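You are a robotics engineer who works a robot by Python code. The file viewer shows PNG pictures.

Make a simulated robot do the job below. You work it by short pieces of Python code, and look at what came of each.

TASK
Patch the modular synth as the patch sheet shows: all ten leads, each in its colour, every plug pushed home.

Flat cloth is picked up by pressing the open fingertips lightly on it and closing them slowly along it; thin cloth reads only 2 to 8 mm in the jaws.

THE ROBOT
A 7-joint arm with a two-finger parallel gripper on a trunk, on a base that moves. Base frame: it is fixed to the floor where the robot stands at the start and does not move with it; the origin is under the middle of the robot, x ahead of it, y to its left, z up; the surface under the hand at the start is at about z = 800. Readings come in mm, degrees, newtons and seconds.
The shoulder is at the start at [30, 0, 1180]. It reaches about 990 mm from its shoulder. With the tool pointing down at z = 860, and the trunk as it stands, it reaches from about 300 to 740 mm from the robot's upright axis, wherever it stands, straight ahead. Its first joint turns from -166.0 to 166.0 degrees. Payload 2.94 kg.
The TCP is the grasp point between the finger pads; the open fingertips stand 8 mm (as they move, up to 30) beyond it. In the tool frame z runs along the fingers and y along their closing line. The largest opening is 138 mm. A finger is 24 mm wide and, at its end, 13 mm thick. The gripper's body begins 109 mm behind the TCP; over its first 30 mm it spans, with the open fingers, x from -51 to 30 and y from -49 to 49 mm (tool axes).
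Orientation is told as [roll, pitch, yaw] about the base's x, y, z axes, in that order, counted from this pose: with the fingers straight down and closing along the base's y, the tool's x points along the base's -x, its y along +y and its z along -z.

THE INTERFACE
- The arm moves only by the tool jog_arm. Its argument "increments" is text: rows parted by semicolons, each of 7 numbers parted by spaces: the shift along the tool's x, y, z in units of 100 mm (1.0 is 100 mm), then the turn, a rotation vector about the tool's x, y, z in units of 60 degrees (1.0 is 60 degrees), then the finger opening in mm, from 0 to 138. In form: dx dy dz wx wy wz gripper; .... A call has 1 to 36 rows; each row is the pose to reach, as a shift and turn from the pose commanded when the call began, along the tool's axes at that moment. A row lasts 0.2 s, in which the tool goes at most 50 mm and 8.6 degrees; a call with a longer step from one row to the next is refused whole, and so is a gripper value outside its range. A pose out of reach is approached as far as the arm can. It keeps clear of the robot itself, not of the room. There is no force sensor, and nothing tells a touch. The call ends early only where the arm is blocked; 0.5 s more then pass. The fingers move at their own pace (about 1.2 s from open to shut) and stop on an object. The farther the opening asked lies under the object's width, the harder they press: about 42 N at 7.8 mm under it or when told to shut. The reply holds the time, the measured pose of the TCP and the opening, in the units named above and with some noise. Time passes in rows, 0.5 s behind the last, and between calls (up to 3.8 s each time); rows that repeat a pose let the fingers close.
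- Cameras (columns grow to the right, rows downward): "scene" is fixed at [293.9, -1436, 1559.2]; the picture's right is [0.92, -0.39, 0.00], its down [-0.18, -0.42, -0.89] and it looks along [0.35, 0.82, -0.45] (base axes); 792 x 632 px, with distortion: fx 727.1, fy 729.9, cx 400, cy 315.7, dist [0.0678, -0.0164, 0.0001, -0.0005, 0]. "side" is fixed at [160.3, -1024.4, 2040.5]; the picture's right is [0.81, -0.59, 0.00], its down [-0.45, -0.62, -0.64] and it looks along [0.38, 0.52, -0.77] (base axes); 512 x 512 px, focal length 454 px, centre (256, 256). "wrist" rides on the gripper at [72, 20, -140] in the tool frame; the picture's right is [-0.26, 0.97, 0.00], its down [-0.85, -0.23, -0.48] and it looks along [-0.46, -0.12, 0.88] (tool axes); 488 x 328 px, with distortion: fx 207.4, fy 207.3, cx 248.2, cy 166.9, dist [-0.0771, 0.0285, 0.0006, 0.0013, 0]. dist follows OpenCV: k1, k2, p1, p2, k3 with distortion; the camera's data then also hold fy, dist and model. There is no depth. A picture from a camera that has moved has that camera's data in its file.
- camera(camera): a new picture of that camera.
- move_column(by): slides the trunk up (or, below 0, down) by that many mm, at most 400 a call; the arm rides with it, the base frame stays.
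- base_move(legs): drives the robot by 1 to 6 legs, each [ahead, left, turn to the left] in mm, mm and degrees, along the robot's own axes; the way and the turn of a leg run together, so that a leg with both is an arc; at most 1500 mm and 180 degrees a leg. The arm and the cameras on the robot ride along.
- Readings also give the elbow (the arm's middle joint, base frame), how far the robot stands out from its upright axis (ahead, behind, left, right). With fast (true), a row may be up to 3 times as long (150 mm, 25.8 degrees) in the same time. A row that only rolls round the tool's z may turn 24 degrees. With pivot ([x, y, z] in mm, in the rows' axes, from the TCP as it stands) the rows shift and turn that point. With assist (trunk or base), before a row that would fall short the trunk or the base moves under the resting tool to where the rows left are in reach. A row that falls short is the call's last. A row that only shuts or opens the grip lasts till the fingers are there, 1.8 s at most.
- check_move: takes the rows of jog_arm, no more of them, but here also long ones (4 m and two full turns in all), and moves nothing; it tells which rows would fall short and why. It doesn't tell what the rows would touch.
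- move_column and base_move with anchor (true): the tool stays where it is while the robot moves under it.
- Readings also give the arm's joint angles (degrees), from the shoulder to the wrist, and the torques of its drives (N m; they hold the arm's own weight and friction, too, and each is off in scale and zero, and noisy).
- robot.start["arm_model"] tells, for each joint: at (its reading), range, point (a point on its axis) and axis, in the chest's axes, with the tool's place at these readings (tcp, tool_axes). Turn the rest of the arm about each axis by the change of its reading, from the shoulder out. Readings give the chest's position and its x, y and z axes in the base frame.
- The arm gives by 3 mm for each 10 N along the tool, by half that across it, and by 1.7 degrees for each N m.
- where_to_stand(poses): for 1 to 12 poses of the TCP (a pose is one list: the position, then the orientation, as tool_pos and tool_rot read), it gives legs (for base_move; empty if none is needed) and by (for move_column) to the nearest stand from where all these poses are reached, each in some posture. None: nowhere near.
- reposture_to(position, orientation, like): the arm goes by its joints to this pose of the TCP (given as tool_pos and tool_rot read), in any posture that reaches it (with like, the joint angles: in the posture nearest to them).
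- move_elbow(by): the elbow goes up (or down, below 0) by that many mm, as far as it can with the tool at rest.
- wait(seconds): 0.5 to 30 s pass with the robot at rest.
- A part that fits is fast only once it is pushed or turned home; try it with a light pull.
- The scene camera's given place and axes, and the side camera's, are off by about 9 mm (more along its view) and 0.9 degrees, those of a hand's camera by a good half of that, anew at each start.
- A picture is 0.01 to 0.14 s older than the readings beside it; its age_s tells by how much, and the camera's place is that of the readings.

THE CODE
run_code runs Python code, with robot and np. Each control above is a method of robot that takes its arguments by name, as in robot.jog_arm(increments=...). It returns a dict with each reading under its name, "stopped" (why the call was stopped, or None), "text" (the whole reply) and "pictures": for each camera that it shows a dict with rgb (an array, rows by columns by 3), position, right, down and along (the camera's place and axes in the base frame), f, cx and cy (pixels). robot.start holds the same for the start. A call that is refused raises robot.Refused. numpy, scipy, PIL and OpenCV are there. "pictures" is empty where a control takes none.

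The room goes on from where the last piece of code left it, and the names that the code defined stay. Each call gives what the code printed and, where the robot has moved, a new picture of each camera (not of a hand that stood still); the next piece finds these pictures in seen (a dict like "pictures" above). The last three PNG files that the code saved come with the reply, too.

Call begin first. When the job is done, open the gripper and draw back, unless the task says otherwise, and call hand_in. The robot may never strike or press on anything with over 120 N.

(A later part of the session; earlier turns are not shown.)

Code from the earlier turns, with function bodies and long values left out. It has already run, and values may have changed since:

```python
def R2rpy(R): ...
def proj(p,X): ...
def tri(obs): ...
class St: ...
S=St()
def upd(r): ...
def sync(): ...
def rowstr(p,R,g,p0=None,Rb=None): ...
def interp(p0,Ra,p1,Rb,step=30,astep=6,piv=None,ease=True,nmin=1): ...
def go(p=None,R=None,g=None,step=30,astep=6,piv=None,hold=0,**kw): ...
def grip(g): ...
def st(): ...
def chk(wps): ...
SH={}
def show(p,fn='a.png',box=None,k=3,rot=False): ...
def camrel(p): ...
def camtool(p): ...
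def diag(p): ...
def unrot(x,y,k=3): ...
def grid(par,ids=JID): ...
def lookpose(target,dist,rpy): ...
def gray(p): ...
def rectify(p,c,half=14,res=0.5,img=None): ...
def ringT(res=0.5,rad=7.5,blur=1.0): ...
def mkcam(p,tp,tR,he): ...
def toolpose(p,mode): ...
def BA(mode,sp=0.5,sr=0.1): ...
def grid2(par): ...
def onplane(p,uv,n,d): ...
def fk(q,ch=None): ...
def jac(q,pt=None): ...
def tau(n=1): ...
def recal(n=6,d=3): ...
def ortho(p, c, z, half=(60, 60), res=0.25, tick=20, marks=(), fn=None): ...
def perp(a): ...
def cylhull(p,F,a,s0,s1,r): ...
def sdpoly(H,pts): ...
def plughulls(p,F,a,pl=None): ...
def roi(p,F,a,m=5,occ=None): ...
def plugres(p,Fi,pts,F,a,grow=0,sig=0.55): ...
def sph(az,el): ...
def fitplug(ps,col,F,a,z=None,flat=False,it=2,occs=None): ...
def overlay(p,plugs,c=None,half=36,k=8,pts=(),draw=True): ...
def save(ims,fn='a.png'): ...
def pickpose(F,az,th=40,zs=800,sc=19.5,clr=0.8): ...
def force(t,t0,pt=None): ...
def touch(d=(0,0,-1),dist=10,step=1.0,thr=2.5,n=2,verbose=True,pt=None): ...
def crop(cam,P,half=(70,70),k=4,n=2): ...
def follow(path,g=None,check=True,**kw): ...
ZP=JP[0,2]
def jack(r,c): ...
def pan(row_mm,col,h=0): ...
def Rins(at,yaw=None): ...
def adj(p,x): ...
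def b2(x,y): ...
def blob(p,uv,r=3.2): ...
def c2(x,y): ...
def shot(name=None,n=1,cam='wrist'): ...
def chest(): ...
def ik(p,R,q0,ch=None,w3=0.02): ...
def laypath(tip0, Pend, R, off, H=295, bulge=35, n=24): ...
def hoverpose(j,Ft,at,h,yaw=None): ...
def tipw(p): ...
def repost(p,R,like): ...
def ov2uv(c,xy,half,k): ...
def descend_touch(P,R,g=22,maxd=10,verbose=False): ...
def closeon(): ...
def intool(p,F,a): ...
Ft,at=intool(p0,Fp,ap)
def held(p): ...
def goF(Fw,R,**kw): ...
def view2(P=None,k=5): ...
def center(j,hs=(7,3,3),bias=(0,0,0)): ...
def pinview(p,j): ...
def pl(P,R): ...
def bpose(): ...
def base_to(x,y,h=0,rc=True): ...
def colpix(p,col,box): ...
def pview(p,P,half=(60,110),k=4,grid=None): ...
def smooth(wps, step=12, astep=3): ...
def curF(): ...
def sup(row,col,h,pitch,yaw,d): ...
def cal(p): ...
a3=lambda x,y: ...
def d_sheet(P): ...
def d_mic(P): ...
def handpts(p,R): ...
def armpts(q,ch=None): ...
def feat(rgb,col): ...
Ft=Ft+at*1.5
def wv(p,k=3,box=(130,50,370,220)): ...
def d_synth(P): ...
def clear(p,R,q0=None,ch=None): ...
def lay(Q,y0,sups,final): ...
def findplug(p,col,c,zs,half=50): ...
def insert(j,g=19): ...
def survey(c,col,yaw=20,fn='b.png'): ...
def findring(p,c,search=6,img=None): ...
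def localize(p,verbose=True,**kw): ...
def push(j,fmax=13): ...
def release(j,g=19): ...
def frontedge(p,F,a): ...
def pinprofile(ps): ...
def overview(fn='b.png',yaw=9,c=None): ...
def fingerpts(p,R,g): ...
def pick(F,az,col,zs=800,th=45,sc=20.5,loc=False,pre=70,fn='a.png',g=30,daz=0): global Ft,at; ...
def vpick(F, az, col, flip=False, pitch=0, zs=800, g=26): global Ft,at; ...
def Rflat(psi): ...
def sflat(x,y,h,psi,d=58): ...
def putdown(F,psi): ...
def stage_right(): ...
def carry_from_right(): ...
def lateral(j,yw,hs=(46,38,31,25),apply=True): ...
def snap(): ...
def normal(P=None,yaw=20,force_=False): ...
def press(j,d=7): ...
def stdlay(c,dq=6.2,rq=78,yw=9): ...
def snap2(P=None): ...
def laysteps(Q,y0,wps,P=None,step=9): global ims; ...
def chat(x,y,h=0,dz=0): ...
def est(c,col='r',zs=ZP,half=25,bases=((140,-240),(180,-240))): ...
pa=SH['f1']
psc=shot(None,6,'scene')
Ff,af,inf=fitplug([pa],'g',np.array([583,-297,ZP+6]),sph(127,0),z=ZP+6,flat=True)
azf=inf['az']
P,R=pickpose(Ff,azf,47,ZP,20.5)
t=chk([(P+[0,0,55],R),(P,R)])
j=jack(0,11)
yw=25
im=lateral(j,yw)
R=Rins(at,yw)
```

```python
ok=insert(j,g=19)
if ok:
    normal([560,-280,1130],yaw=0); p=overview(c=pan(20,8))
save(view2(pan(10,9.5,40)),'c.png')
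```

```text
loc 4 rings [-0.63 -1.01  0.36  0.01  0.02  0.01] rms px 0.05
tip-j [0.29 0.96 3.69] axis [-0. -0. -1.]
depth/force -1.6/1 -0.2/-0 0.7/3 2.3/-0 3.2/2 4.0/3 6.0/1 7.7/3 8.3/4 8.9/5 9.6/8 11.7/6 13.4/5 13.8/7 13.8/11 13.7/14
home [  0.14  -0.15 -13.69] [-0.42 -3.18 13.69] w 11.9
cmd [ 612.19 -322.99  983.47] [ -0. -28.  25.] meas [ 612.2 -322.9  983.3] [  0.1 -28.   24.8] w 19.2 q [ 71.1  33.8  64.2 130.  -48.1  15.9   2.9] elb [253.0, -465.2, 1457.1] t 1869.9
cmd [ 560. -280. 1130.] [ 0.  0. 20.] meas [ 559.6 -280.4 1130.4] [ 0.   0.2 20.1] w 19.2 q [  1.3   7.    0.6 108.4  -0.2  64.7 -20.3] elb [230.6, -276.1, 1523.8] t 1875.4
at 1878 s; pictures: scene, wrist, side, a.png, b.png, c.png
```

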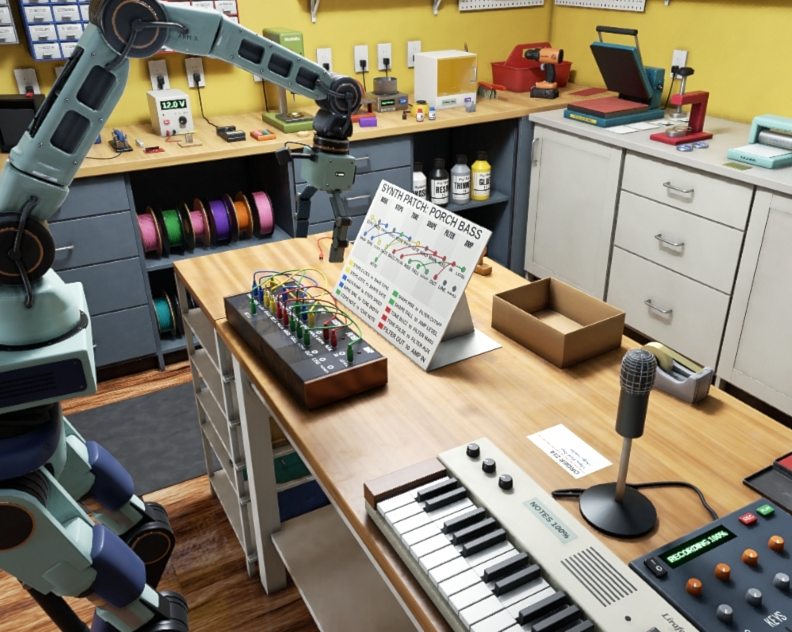

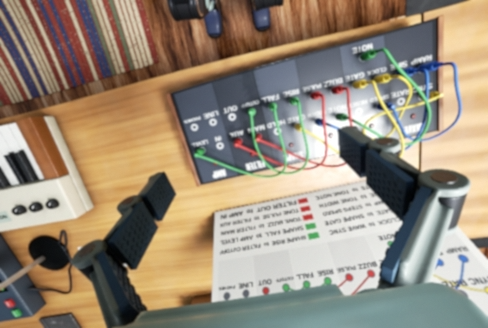

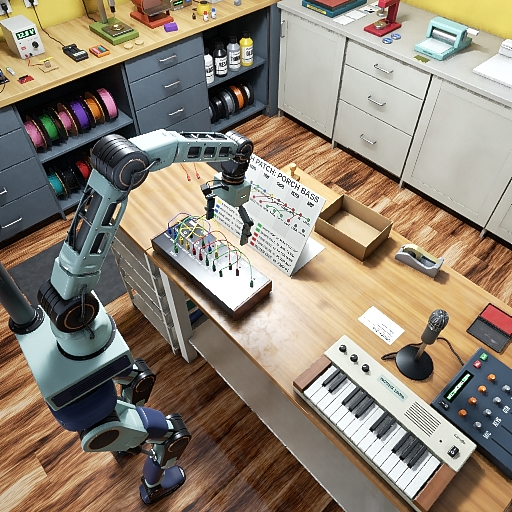

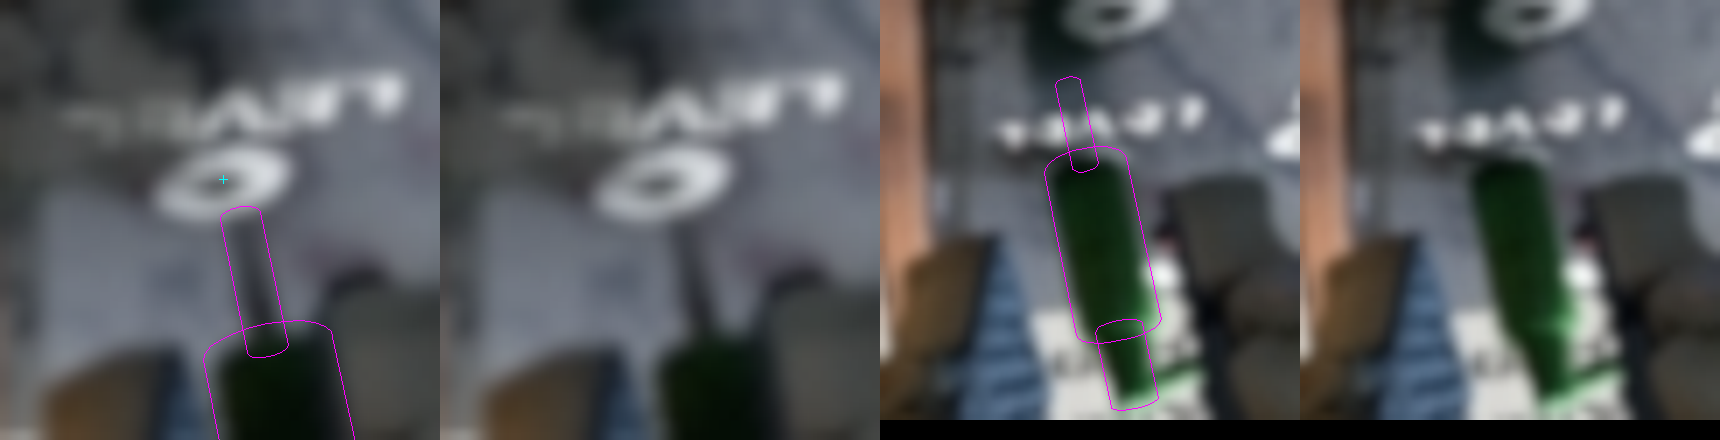

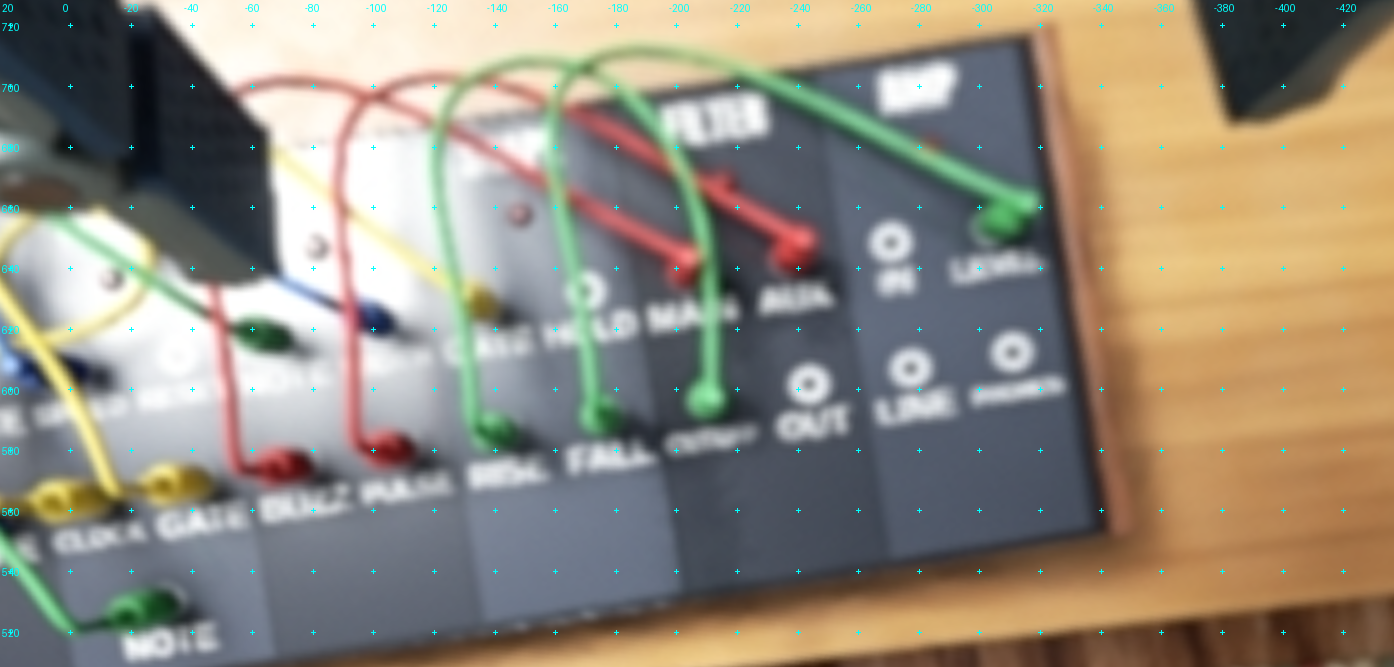

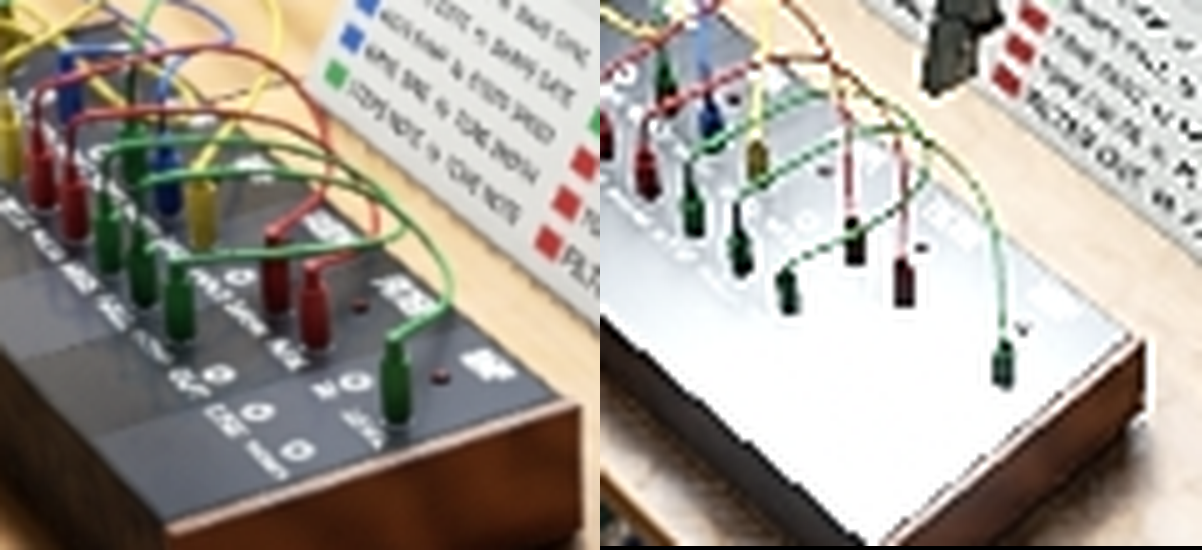

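```python
F2=np.array([786,326,806.]); 
for th in (45,48):
  for bx,by,dz in [(110,450,0),(110,500,-100),(125,400,-120),(250,850,0),(330,870,0),(200,830,0)]:
    P,R=pickpose(F2,-108,th,800); c=clear(P,R,[0,60,0,70,-40,70,-30],chat(bx,by,0,dz)); print(th,bx,by,dz,c['q'],c['e'])
pl_=SH['lt']; ortho(pl_,[640,480],800,(330,330),0.8,50,fn='a.png')
```

```text
45 110 450 0 [-7.0, 96.0, 4.0, 11.0, -44.0, 92.0, -60.0] 10.8
45 110 500 -100 [-3.0, 89.0, 3.0, 11.0, -45.0, 98.0, -68.0] 1.0
45 125 400 -120 [-11.0, 83.0, 0.0, 18.0, -39.0, 101.0, -61.0] 0.0
45 250 850 0 [28.0, 77.0, -0.0, 52.0, -56.0, 57.0, -65.0] 0.0
45 330 870 0 [34.0, 68.0, -0.0, 73.0, -66.0, 48.0, -55.0] 0.0
45 200 830 0 [25.0, 87.0, -1.0, 31.0, -49.0, 66.0, -74.0] 0.0
48 110 450 0 [-6.0, 96.0, 4.0, 11.0, -42.0, 91.0, -61.0] 7.1
48 110 500 -100 [-2.0, 83.0, 0.0, 21.0, -39.0, 93.0, -66.0] 0.0
48 125 400 -120 [-10.0, 78.0, 0.0, 28.0, -36.0, 96.0, -58.0] 0.0
48 250 850 0 [30.0, 76.0, -0.0, 52.0, -53.0, 56.0, -69.0] 0.0
48 330 870 0 [35.0, 67.0, -0.0, 73.0, -63.0, 46.0, -59.0] 0.0
48 200 830 0 [26.0, 86.0, -0.0, 31.0, -47.0, 65.0, -76.0] 0.0
at 1878 s; pictures: a.png
```

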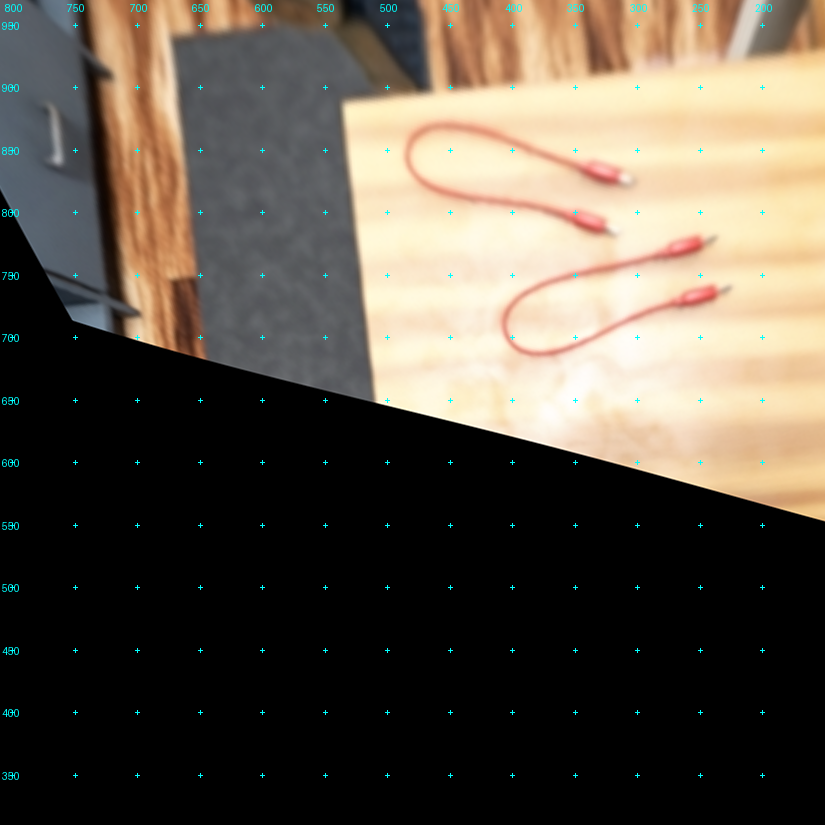

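```python
go([580,-280,1150],[0,0,0],g=100)
base_to(95,-100,rc=False); base_to(100,340)
go([740,350,1000],[0,-5,40],g=100); go([770,360,950],[0,-3,72]); p=shot('r2',3)
Fr,azr=findplug(p,'r',np.array([786,326,806]),800,half=10)
ortho(p,[790,380],806,(110,130),0.3,20,marks=[Fr,Fr-sph(azr,0)*36],fn='b.png')
assert abs(azr+108)<10
vpick(Fr,azr,'r',pitch=-8)
follow(smooth([([740,285,825],Rflat(70)),([692,250,822],Rflat(82))],step=8))
putdown((692,250),82)
go([700,300,930],[0,5,82],g=90); p=shot('r2',3)
Fr,azr=findplug(p,'r',np.array([692,250,806]),800,half=10)
ortho(p,[730,330],806,(110,130),0.3,20,marks=[Fr,Fr-sph(azr,0)*36],fn='a.png'); st()
```

```text
base [  97.4 -100.4   -0.1] None out [509.0, 283.0, 283.0, 283.0]
base [ 96.5 342.6   0.3] None out [509.0, 283.0, 283.0, 283.0]
recal [ 0.7  -0.26  0.28] [-0.03 -0.03  0.04]
found 238 [785.41 328.55 806.  ] {'rms': 0.11, 'grow': -0.66, 'az': -108.8, 'el': 0.0}
hover fit [785.46 327.95 806.  ] {'rms': 0.142, 'grow': -0.44, 'az': -108.1, 'el': 0.0}
touch True 4.3 z-P 0.3
width 11.9
[21.06  0.   21.65] [ 0.99  0.   -0.14] 11.9
set down True 2.6443288521139383 [692. 250. 805.]
found 258 [691.53 250.54 806.  ] {'rms': 0.101, 'grow': -0.42, 'az': -98.7, 'el': 0.0}
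cmd [700. 300. 930.] [ 0.  5. 82.] meas [699.7 300.5 930.2] [-0.1  5.1 81.7] w 89.7 q [  9.5  46.7  11.7  82.7 -17.   53.2 -72.2] elb [411.6, 301.8, 1391.2] t 1926.5
at 1926 s; pictures: scene, wrist, side, b.png, a.png
```

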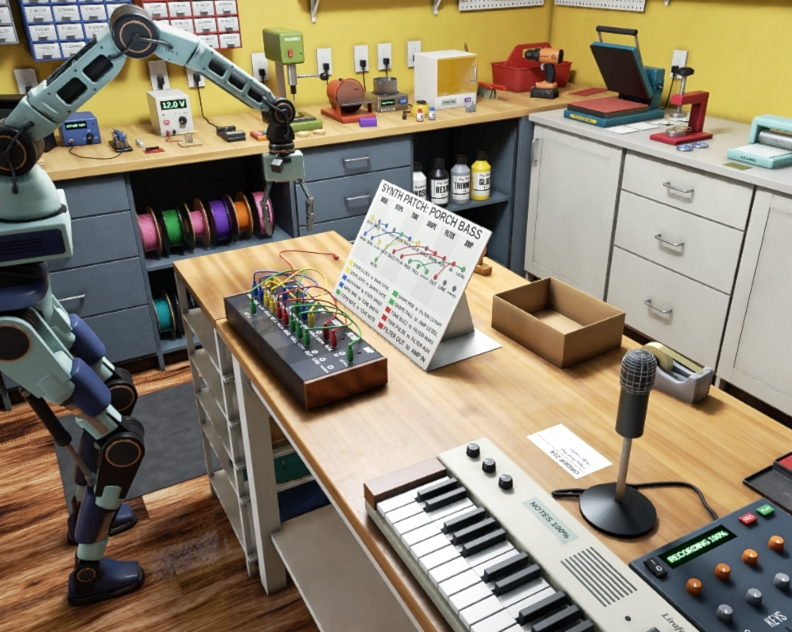

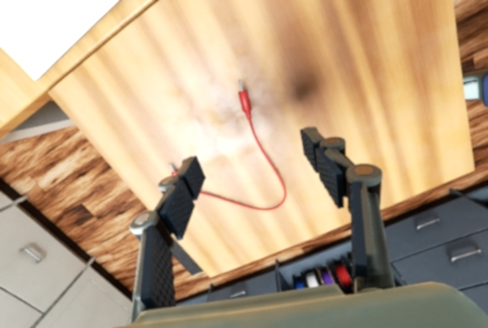

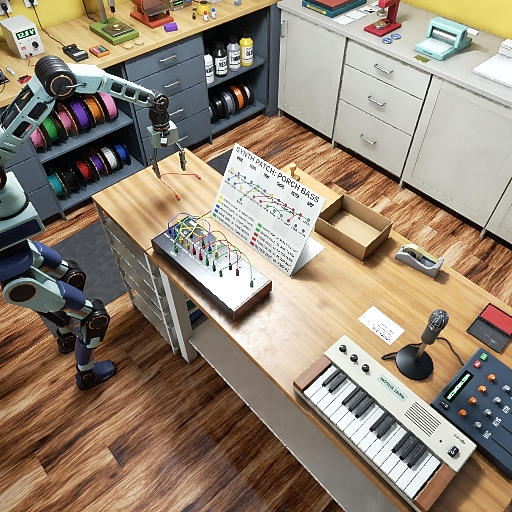

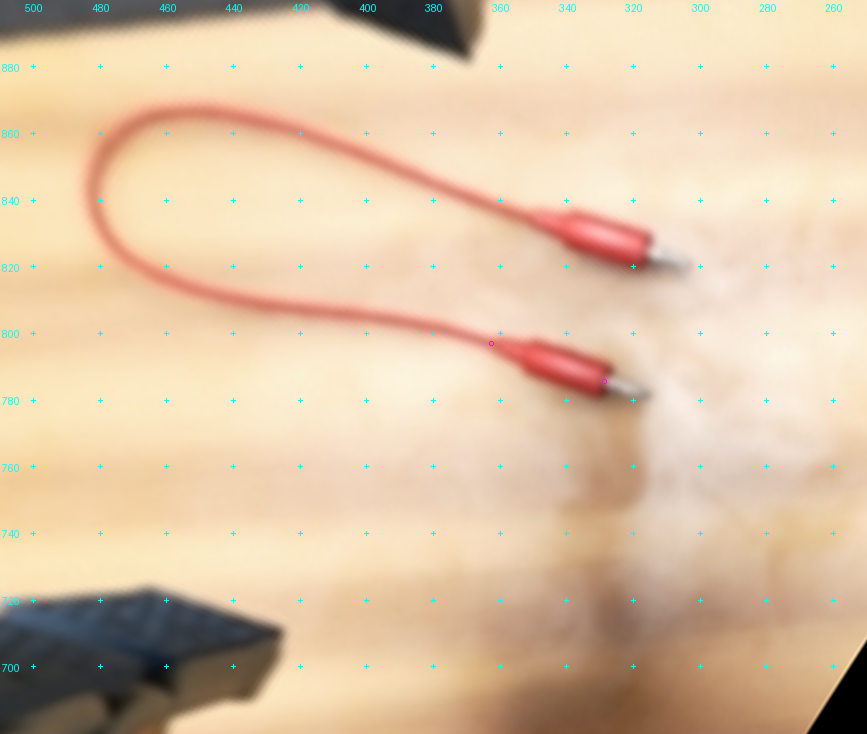

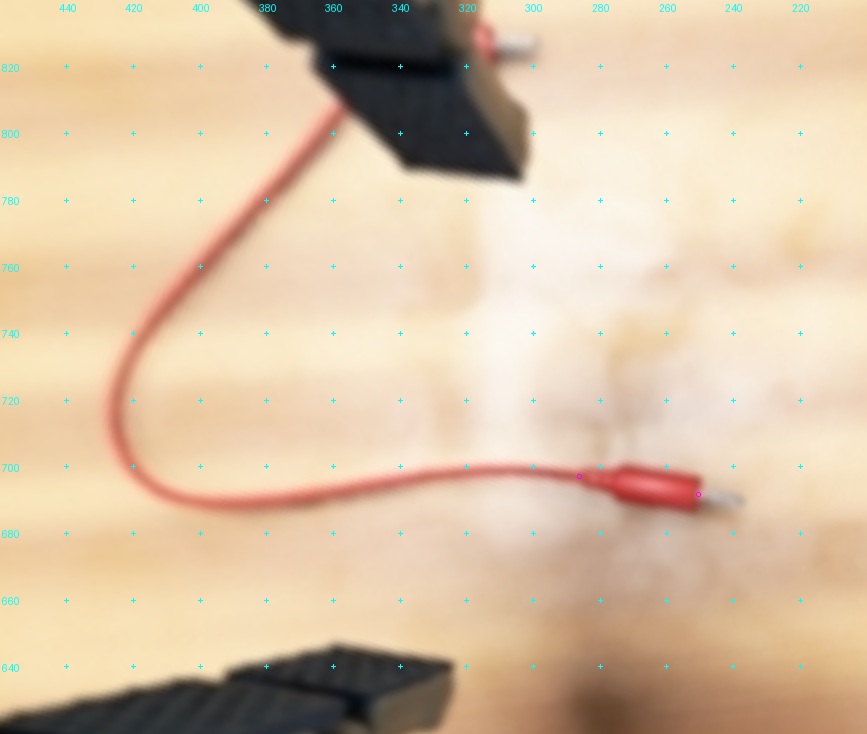

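```python
P,R=pickpose(Fr,azr,45,800); print(clear(P,R)); t=chk([(P+[0,0,70],R),(P,R)]); print(t)
pick(Fr,azr,'r'); st(); print(at)
follow(smooth([([700,275,930],[0,28,75]),([690,300,1090],[0,0,45]),([610,320,1215],[0,-10,5]),([515,320,1225],[0,-10,-55])],step=14,astep=4))
base_to(5,330,rc=False); base_to(50,-380,rc=True); st()
upd(robot.wait(seconds=3))
```

```text
{'q': [-12.0, 71.0, -0.0, 67.0, -45.0, 70.0, -42.0], 'e': 0.0, 'sheet': 198, 'synth': 191, 'mic': 1068, 'zmin': 841}
every row is in reach
hover fit [691.7  250.54 806.  ] {'rms': 0.153, 'grow': -0.04, 'az': -98.6, 'el': 0.0}
touch True 2.2 z-P 0.6
pre fit [691.64 250.37 806.  ] {'rms': 0.177, 'grow': 0.61, 'az': -98.5, 'el': 0.0} edge [0.4 1.2]
in tool [ 5.04  0.25 38.19] [0.71 0.   0.71] theta 45.0 raw [ 5.04 -1.06 38.19] [ 0.71 -0.    0.71]
offset from corner 3.94
width 12.0
Ft [ 5.13  0.4  37.97] w 12.0
cmd [695.18 280.28 859.31] [ 0.  45.  81.4] meas [694.6 280.7 858.3] [ 0.  45.1 81.4] w 12.0 q [-16.1  67.   -7.2  69.1 -37.7  68.2 -46.6] elb [457.8, 432.1, 1277.3] t 1940.7
[0.71 0.   0.71]
base [  5.1 327.9   0.1] None out [463.0, 283.0, 283.0, 283.0]
base [  45.4 -382.    -0.1] None out [463.0, 283.0, 283.0, 283.0]
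recal [ 0.25  0.19 -0.24] [0.01 0.02 0.  ]
cmd [ 465.15 -404.01 1263.06] [ -0.11  -9.98 -55.3 ] meas [ 464.8 -404.9 1262.6] [ -0.1 -10.  -55.3] w 12.0 q [-27.7  -4.1 -23.   99.2 -10.4  79.7  61.3] elb [89.5, -394.3, 1527.6] t 1964.2
at 1967 s; pictures: scene, wrist, side, a.png
```

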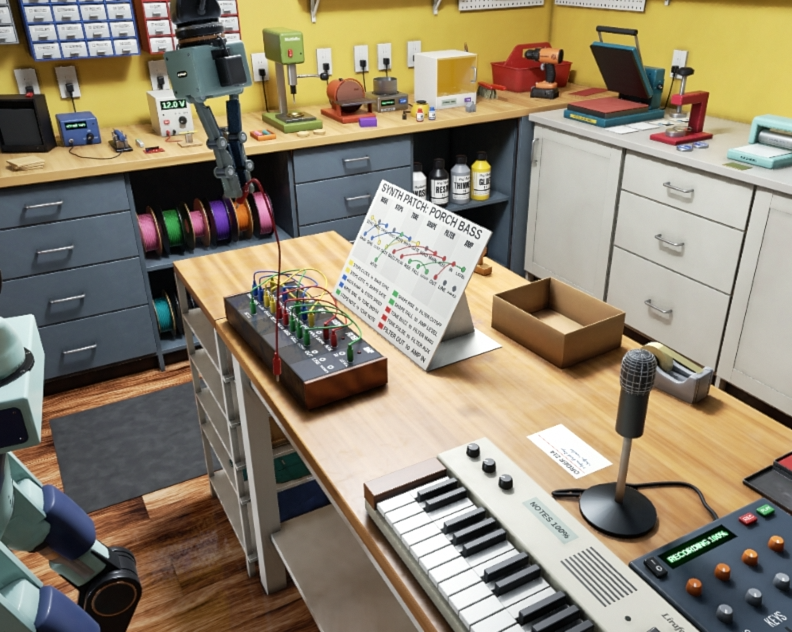

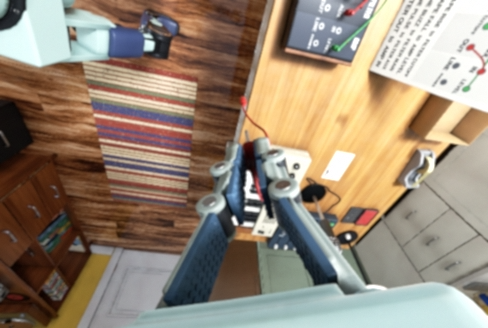

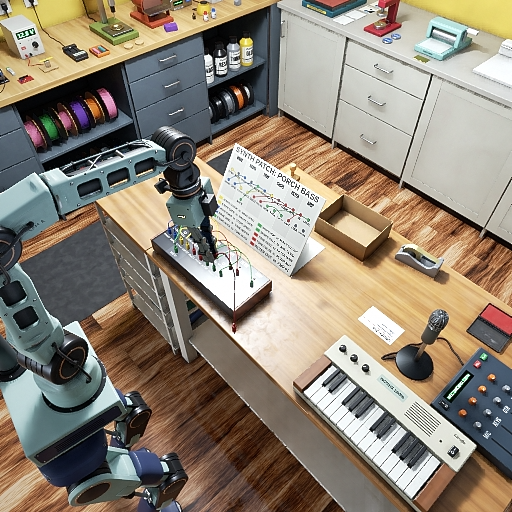

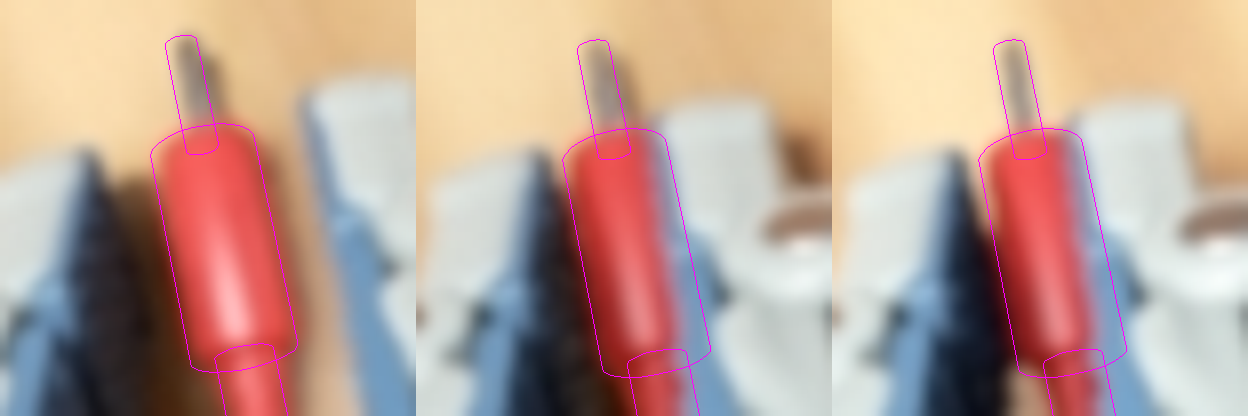

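```python
go([600,-430,1250],step=8)
q,e=ik(S.p,S.R,[0,15,5,85,-8,79,60]); print(q,e)
repost(S.p.copy(),R2rpy(S.R),q); upd(robot.wait(seconds=3))
j=jack(0,10)
laysteps(pan(45,16.3,-57),-55,[sup(5,14.9,175,-12,-55,52),sup(-10,13.3,130,-25,-40,45),sup(-5,11.6,105,-38,-18,35),(pan(20,10.05,85),Rins(at,2)),(pan(14,10,60),Rins(at,4)),(j+[0,0,32],Rins(at,4))],P=pan(5,13.3,20))
```

```text
[ 0.76 18.13  0.   74.58 -8.27 81.64 55.25] 2.666207073281347e-13
cmd [ 600. -430. 1250.] [ -0.11  -9.98 -55.3 ] meas [ 600.7 -429.9 1250.5] [ -0.1 -10.  -55.3] w 12.0 q [ 0.7 18.3  0.1 74.4 -8.3 81.6 55.4] elb [223.4, -384.6, 1498.7] t 1977.1
cmd [ 625.89 -272.64  919.81] [ -0.   -44.95   4.  ] meas [ 627.1 -272.1  919.1] [  0.5 -44.9   3.7] w 12.0 q [-70.7  67.5 -66.4 127.8 -39.  -44.3  88. ] elb [220.9, -75.7, 1293.7] t 2000.3
at 2001 s; pictures: scene, wrist, side, a.png, b.png
```

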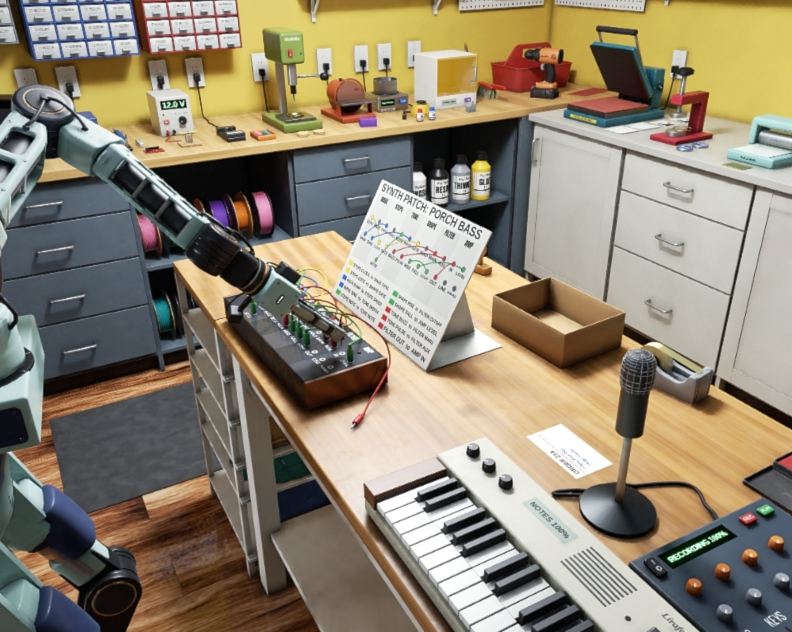

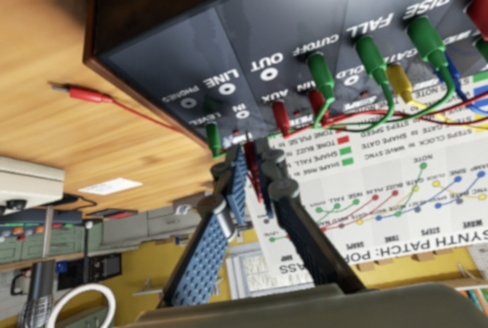

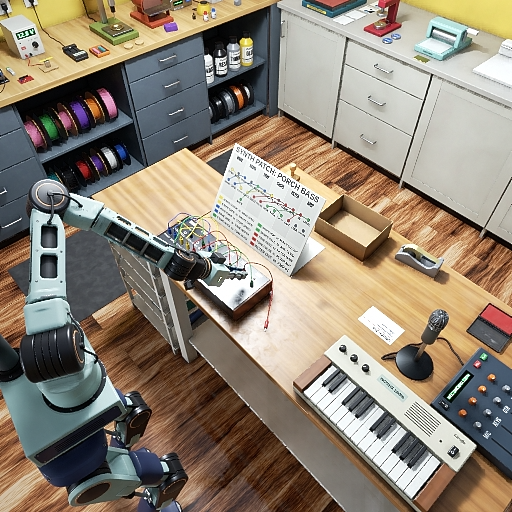

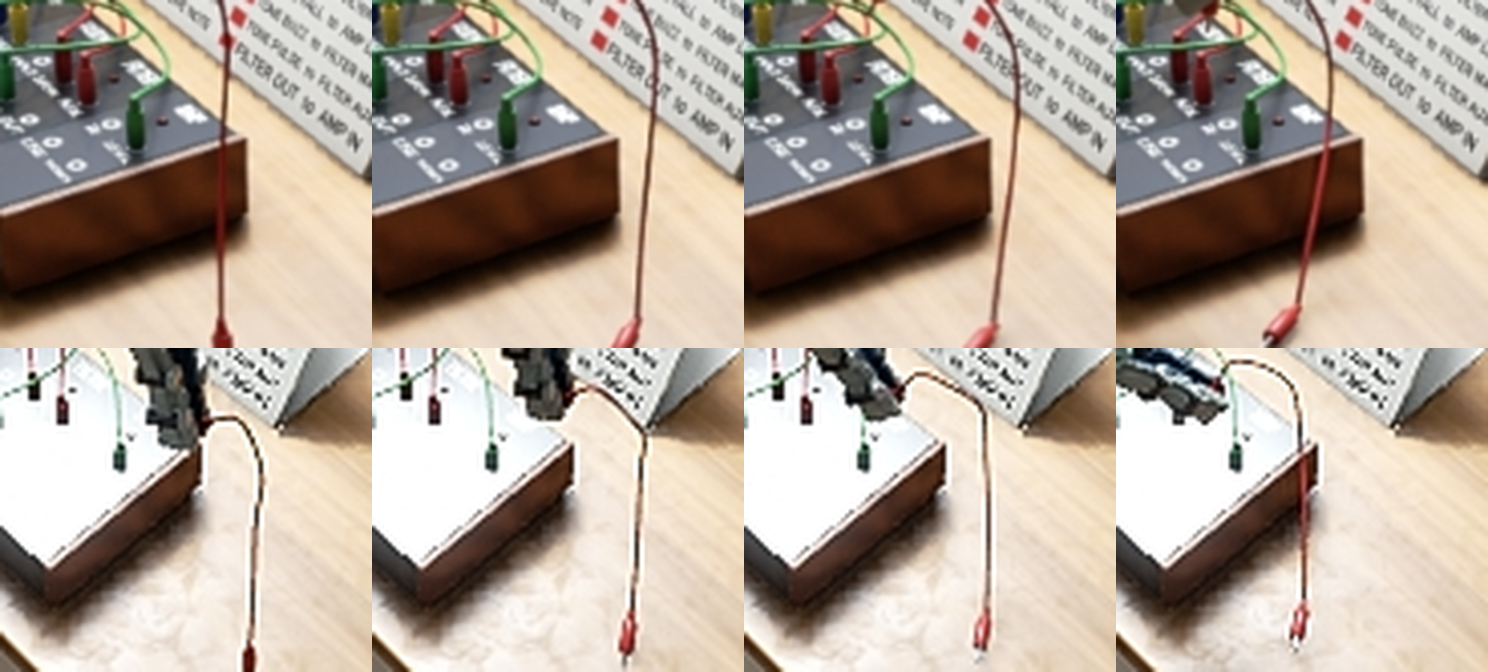

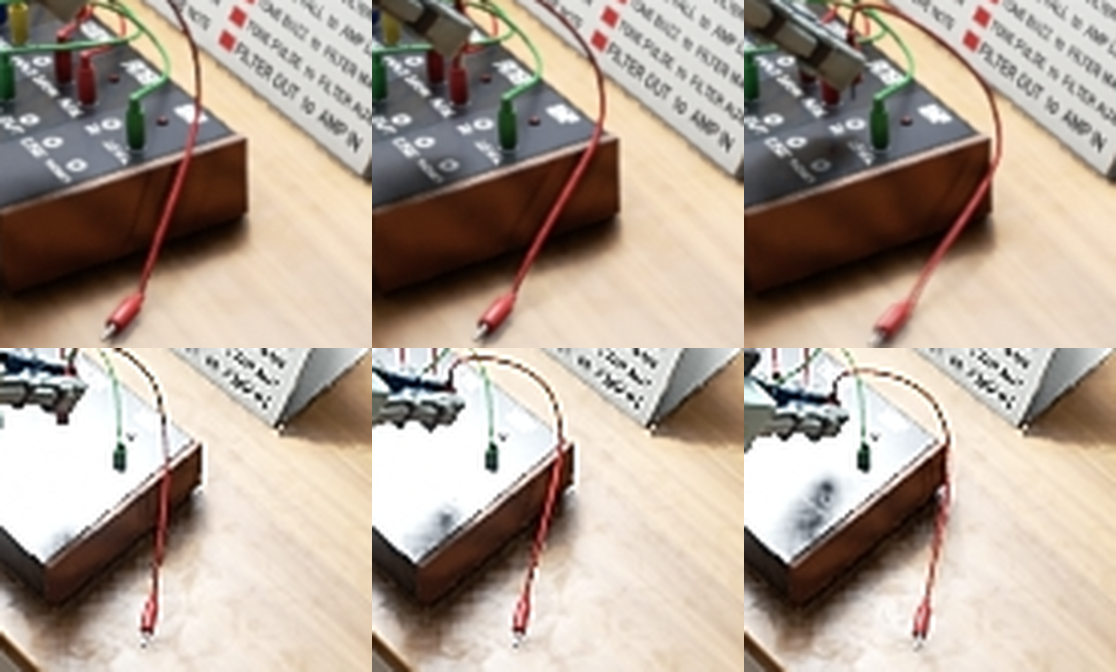

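```python
Ff,azf,im1=est(np.array([612,-440,806.]),'r',zs=800,half=30,bases=((160,-420),(190,-440)))
for th in (45,50):
    P,R=pickpose(Ff,azf,th,800); print(th,'finger-synth',d_synth(fingerpts(P,R,26)).min())
save([im1],'a.png'); R=Rins(at,4); print(chk([(j+[0,0,-8]-R@Ft,R)]))
```

```text
found 178 [ 619.99 -431.08  806.  ] {'rms': 0.113, 'grow': -1.13, 'az': -132.6, 'el': 0.0}
45 160 -420 {'q': [-15.0, 69.0, 0.0, 72.0, -23.0, 81.0, -20.0], 'e': 0.0, 'sheet': 71, 'synth': 9, 'mic': 396, 'zmin': 841}
45 190 -440 {'q': [-18.0, 66.0, 0.0, 78.0, -21.0, 78.0, -17.0], 'e': 0.0, 'sheet': 71, 'synth': 9, 'mic': 396, 'zmin': 841}
50 160 -420 {'q': [-14.0, 64.0, 0.0, 78.0, -22.0, 74.0, -21.0], 'e': 0.0, 'sheet': 88, 'synth': 19, 'mic': 392, 'zmin': 845}
50 190 -440 {'q': [-17.0, 62.0, 0.0, 84.0, -20.0, 71.0, -18.0], 'e': 0.0, 'sheet': 88, 'synth': 19, 'mic': 392, 'zmin': 845}
45 finger-synth 8.397989403747857
50 finger-synth 12.33062278200188
every row is in reach
at 2001 s; pictures: scene, wrist, side, a.png
```

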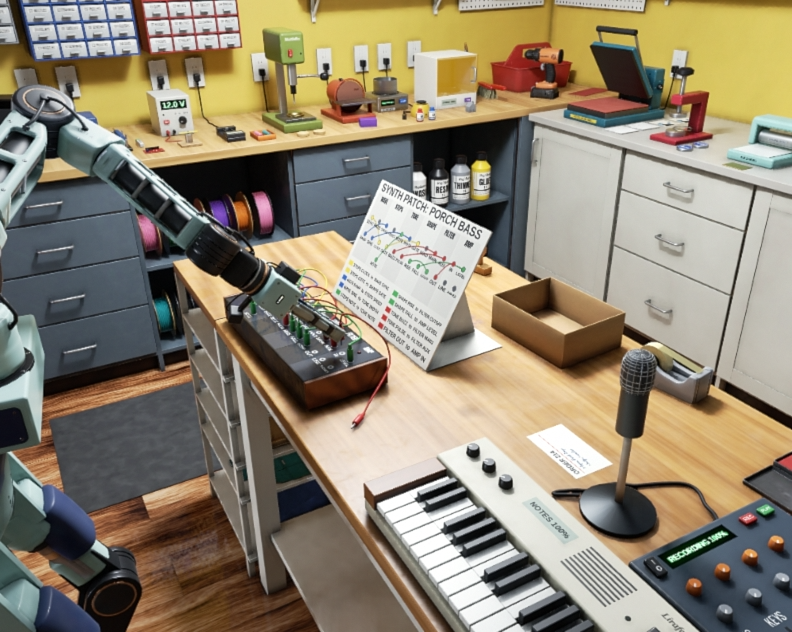

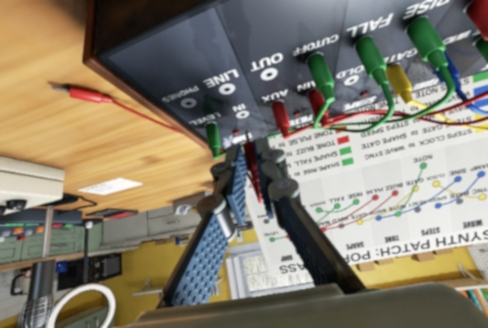

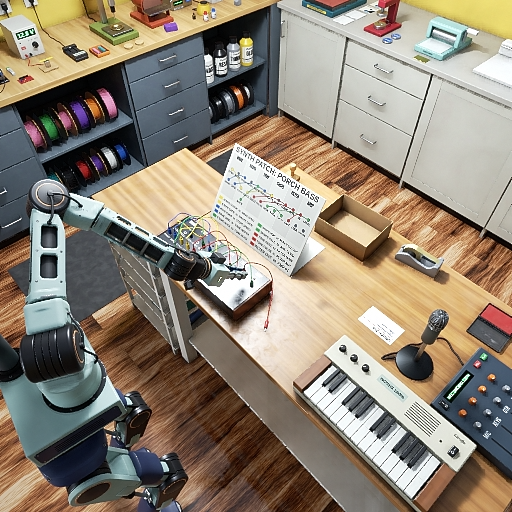

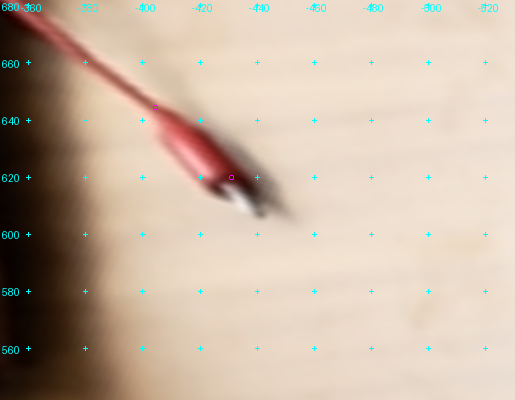

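```python
im=lateral(j,5,hs=(37,33,29,25))
ok=insert(j,g=18)
save(view2(pan(10,12,10))+[im],'b.png')
```

```text
pin lateral [(-0.28, 82), (-0.22, 79), (-0.09, 62)]
applied -0.2
loc 3 rings [-0.03 -0.33 -0.67  0.08 -0.01 -0.05] rms px 0.01
tip-j [0.5  0.19 2.17] axis [ 0.  0. -1.]
depth/force -0.6/-1 0.8/1 2.2/3 3.3/2 5.1/3 6.2/2 7.1/4 7.5/5 8.2/7 8.8/8 11.6/7 12.7/7 12.9/9 12.9/13 12.8/15
home [  0.26  -0.1  -12.77] [ 0.93  0.99 14.6 ] w 12.0
cmd [ 602.36 -274.33  986.05] [  0. -28.   5.] meas [ 602.  -273.6  985.6] [ -0.1 -27.8   5.1] w 17.7 q [-69.   48.4 -71.4 119.9 -94.5 -38.5 121.5] elb [206.0, -137.2, 1400.3] t 2024.9
at 2025 s; pictures: scene, wrist, side, a.png, b.png
```

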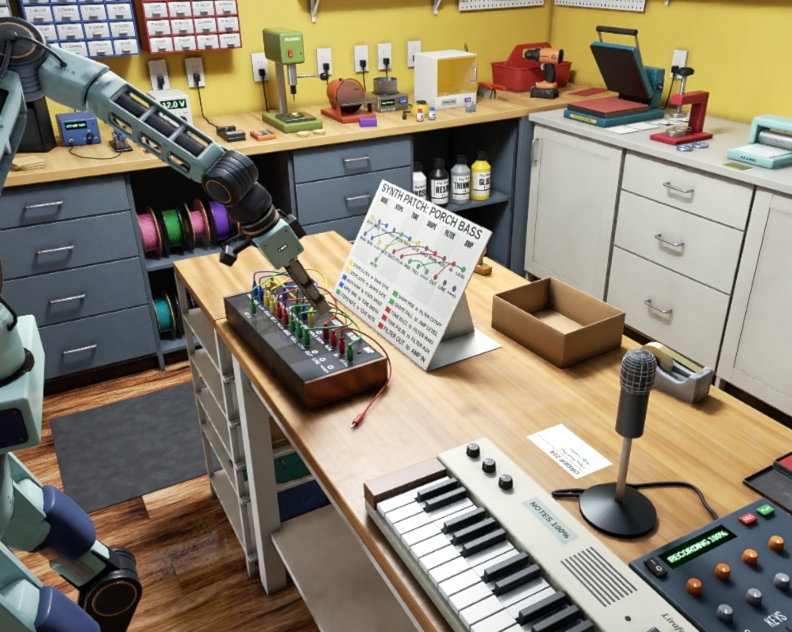

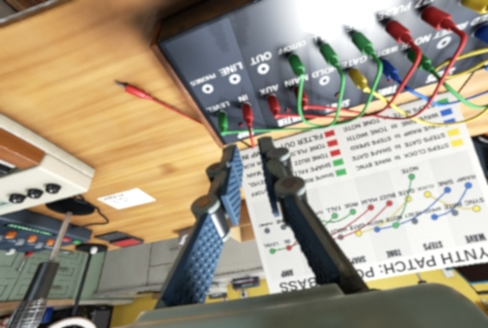

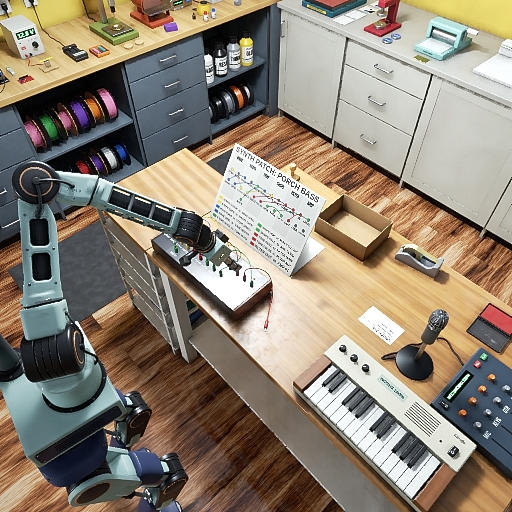

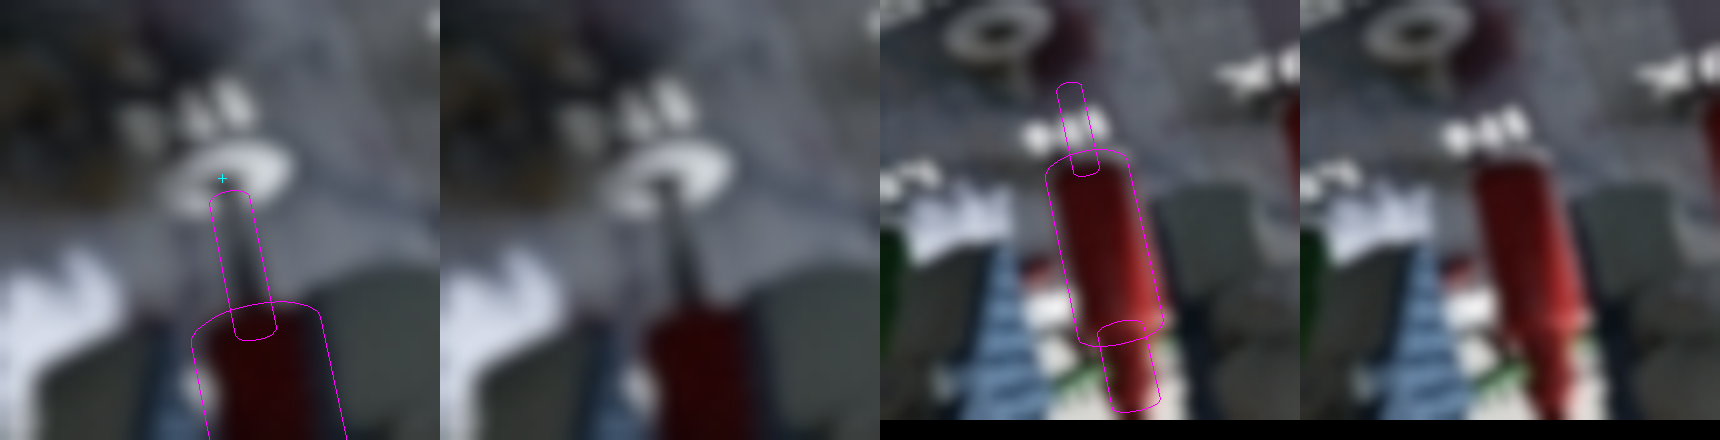

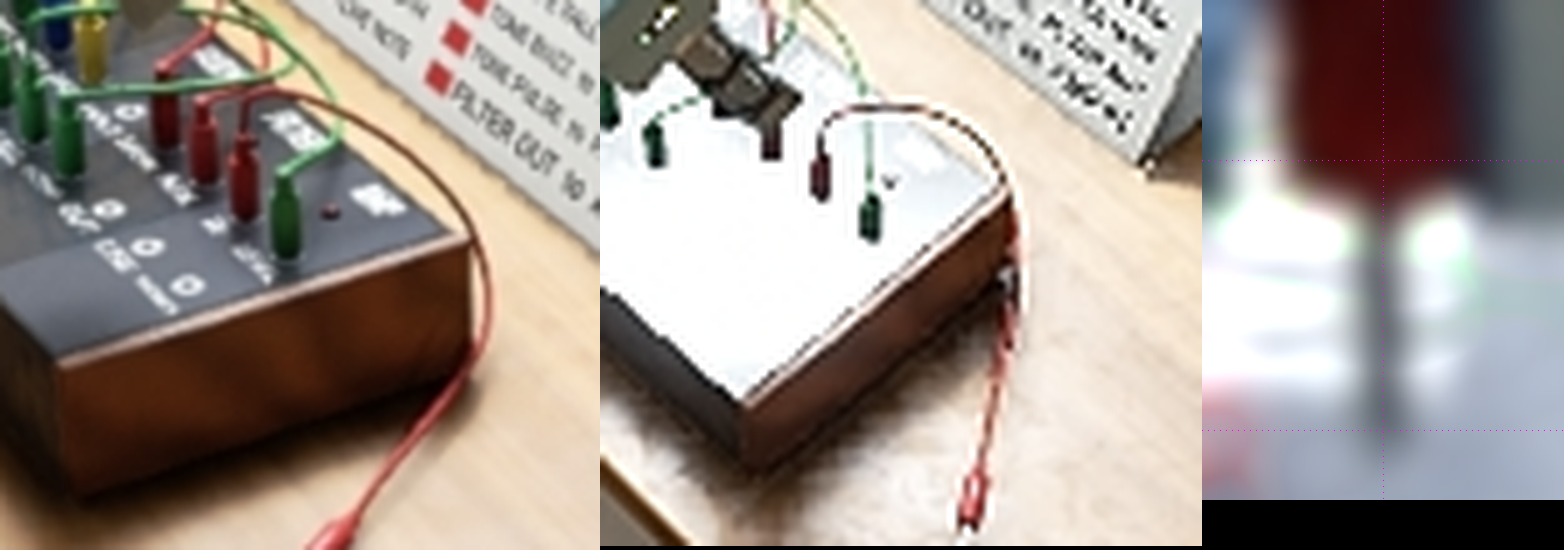

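```python
normal([560,-340,1130],yaw=20); base_to(160,-420)
go([660,-430,1020],[0,-8,35],g=100); go([655,-430,965],[0,0,40]); p=shot('last',3)
Ff,azf=findplug(p,'r',np.array([617,-430,806]),800,half=20)
ortho(p,[660,-390],806,(100,120),0.3,20,marks=[Ff,Ff-sph(azf,0)*36],fn='a.png'); st()
for th in (45,50):
    P,R=pickpose(Ff,azf,th,800); print(th,clear(P,R),'finger-synth',d_synth(fingerpts(P,R,26)).min())
```

```text
cmd [ 560. -340. 1130.] [ 0.  0. 20.] meas [ 560.7 -339.8 1131.9] [ 0.   0.  20.2] w 17.7 q [ -6.6  18.6  -1.5  93.1   0.6  68.3 -15.3] elb [223.7, -369.3, 1499.6] t 2033.6
base [ 162.2 -422.    -0. ] None out [567.0, 283.0, 283.0, 283.0]
recal [-1.11 -0.45  0.76] [ 0.   -0.03 -0.05]
found 227 [ 616.35 -429.83  806.  ] {'rms': 0.122, 'grow': -0.57, 'az': -136.8, 'el': 0.0}
cmd [ 655. -430.  965.] [ 0.  0. 40.] meas [ 656.4 -430.2  965.8] [-0.2 -0.1 39.8] w 100.2 q [  0.6  28.3  -0.4 108.7   0.   42.9 -40.8] elb [391.0, -423.5, 1470.8] t 2041.6
45 {'q': [-14.0, 70.0, -0.0, 69.0, -21.0, 83.0, -19.0], 'e': 0.0, 'sheet': 66, 'synth': 9, 'mic': 392, 'zmin': 841} finger-synth 9.436825594976085
50 {'q': [-13.0, 65.0, -0.0, 76.0, -20.0, 76.0, -19.0], 'e': 0.0, 'sheet': 88, 'synth': 19, 'mic': 389, 'zmin': 845} finger-synth 13.024731647214441
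at 2042 s; pictures: scene, wrist, side, a.png
```

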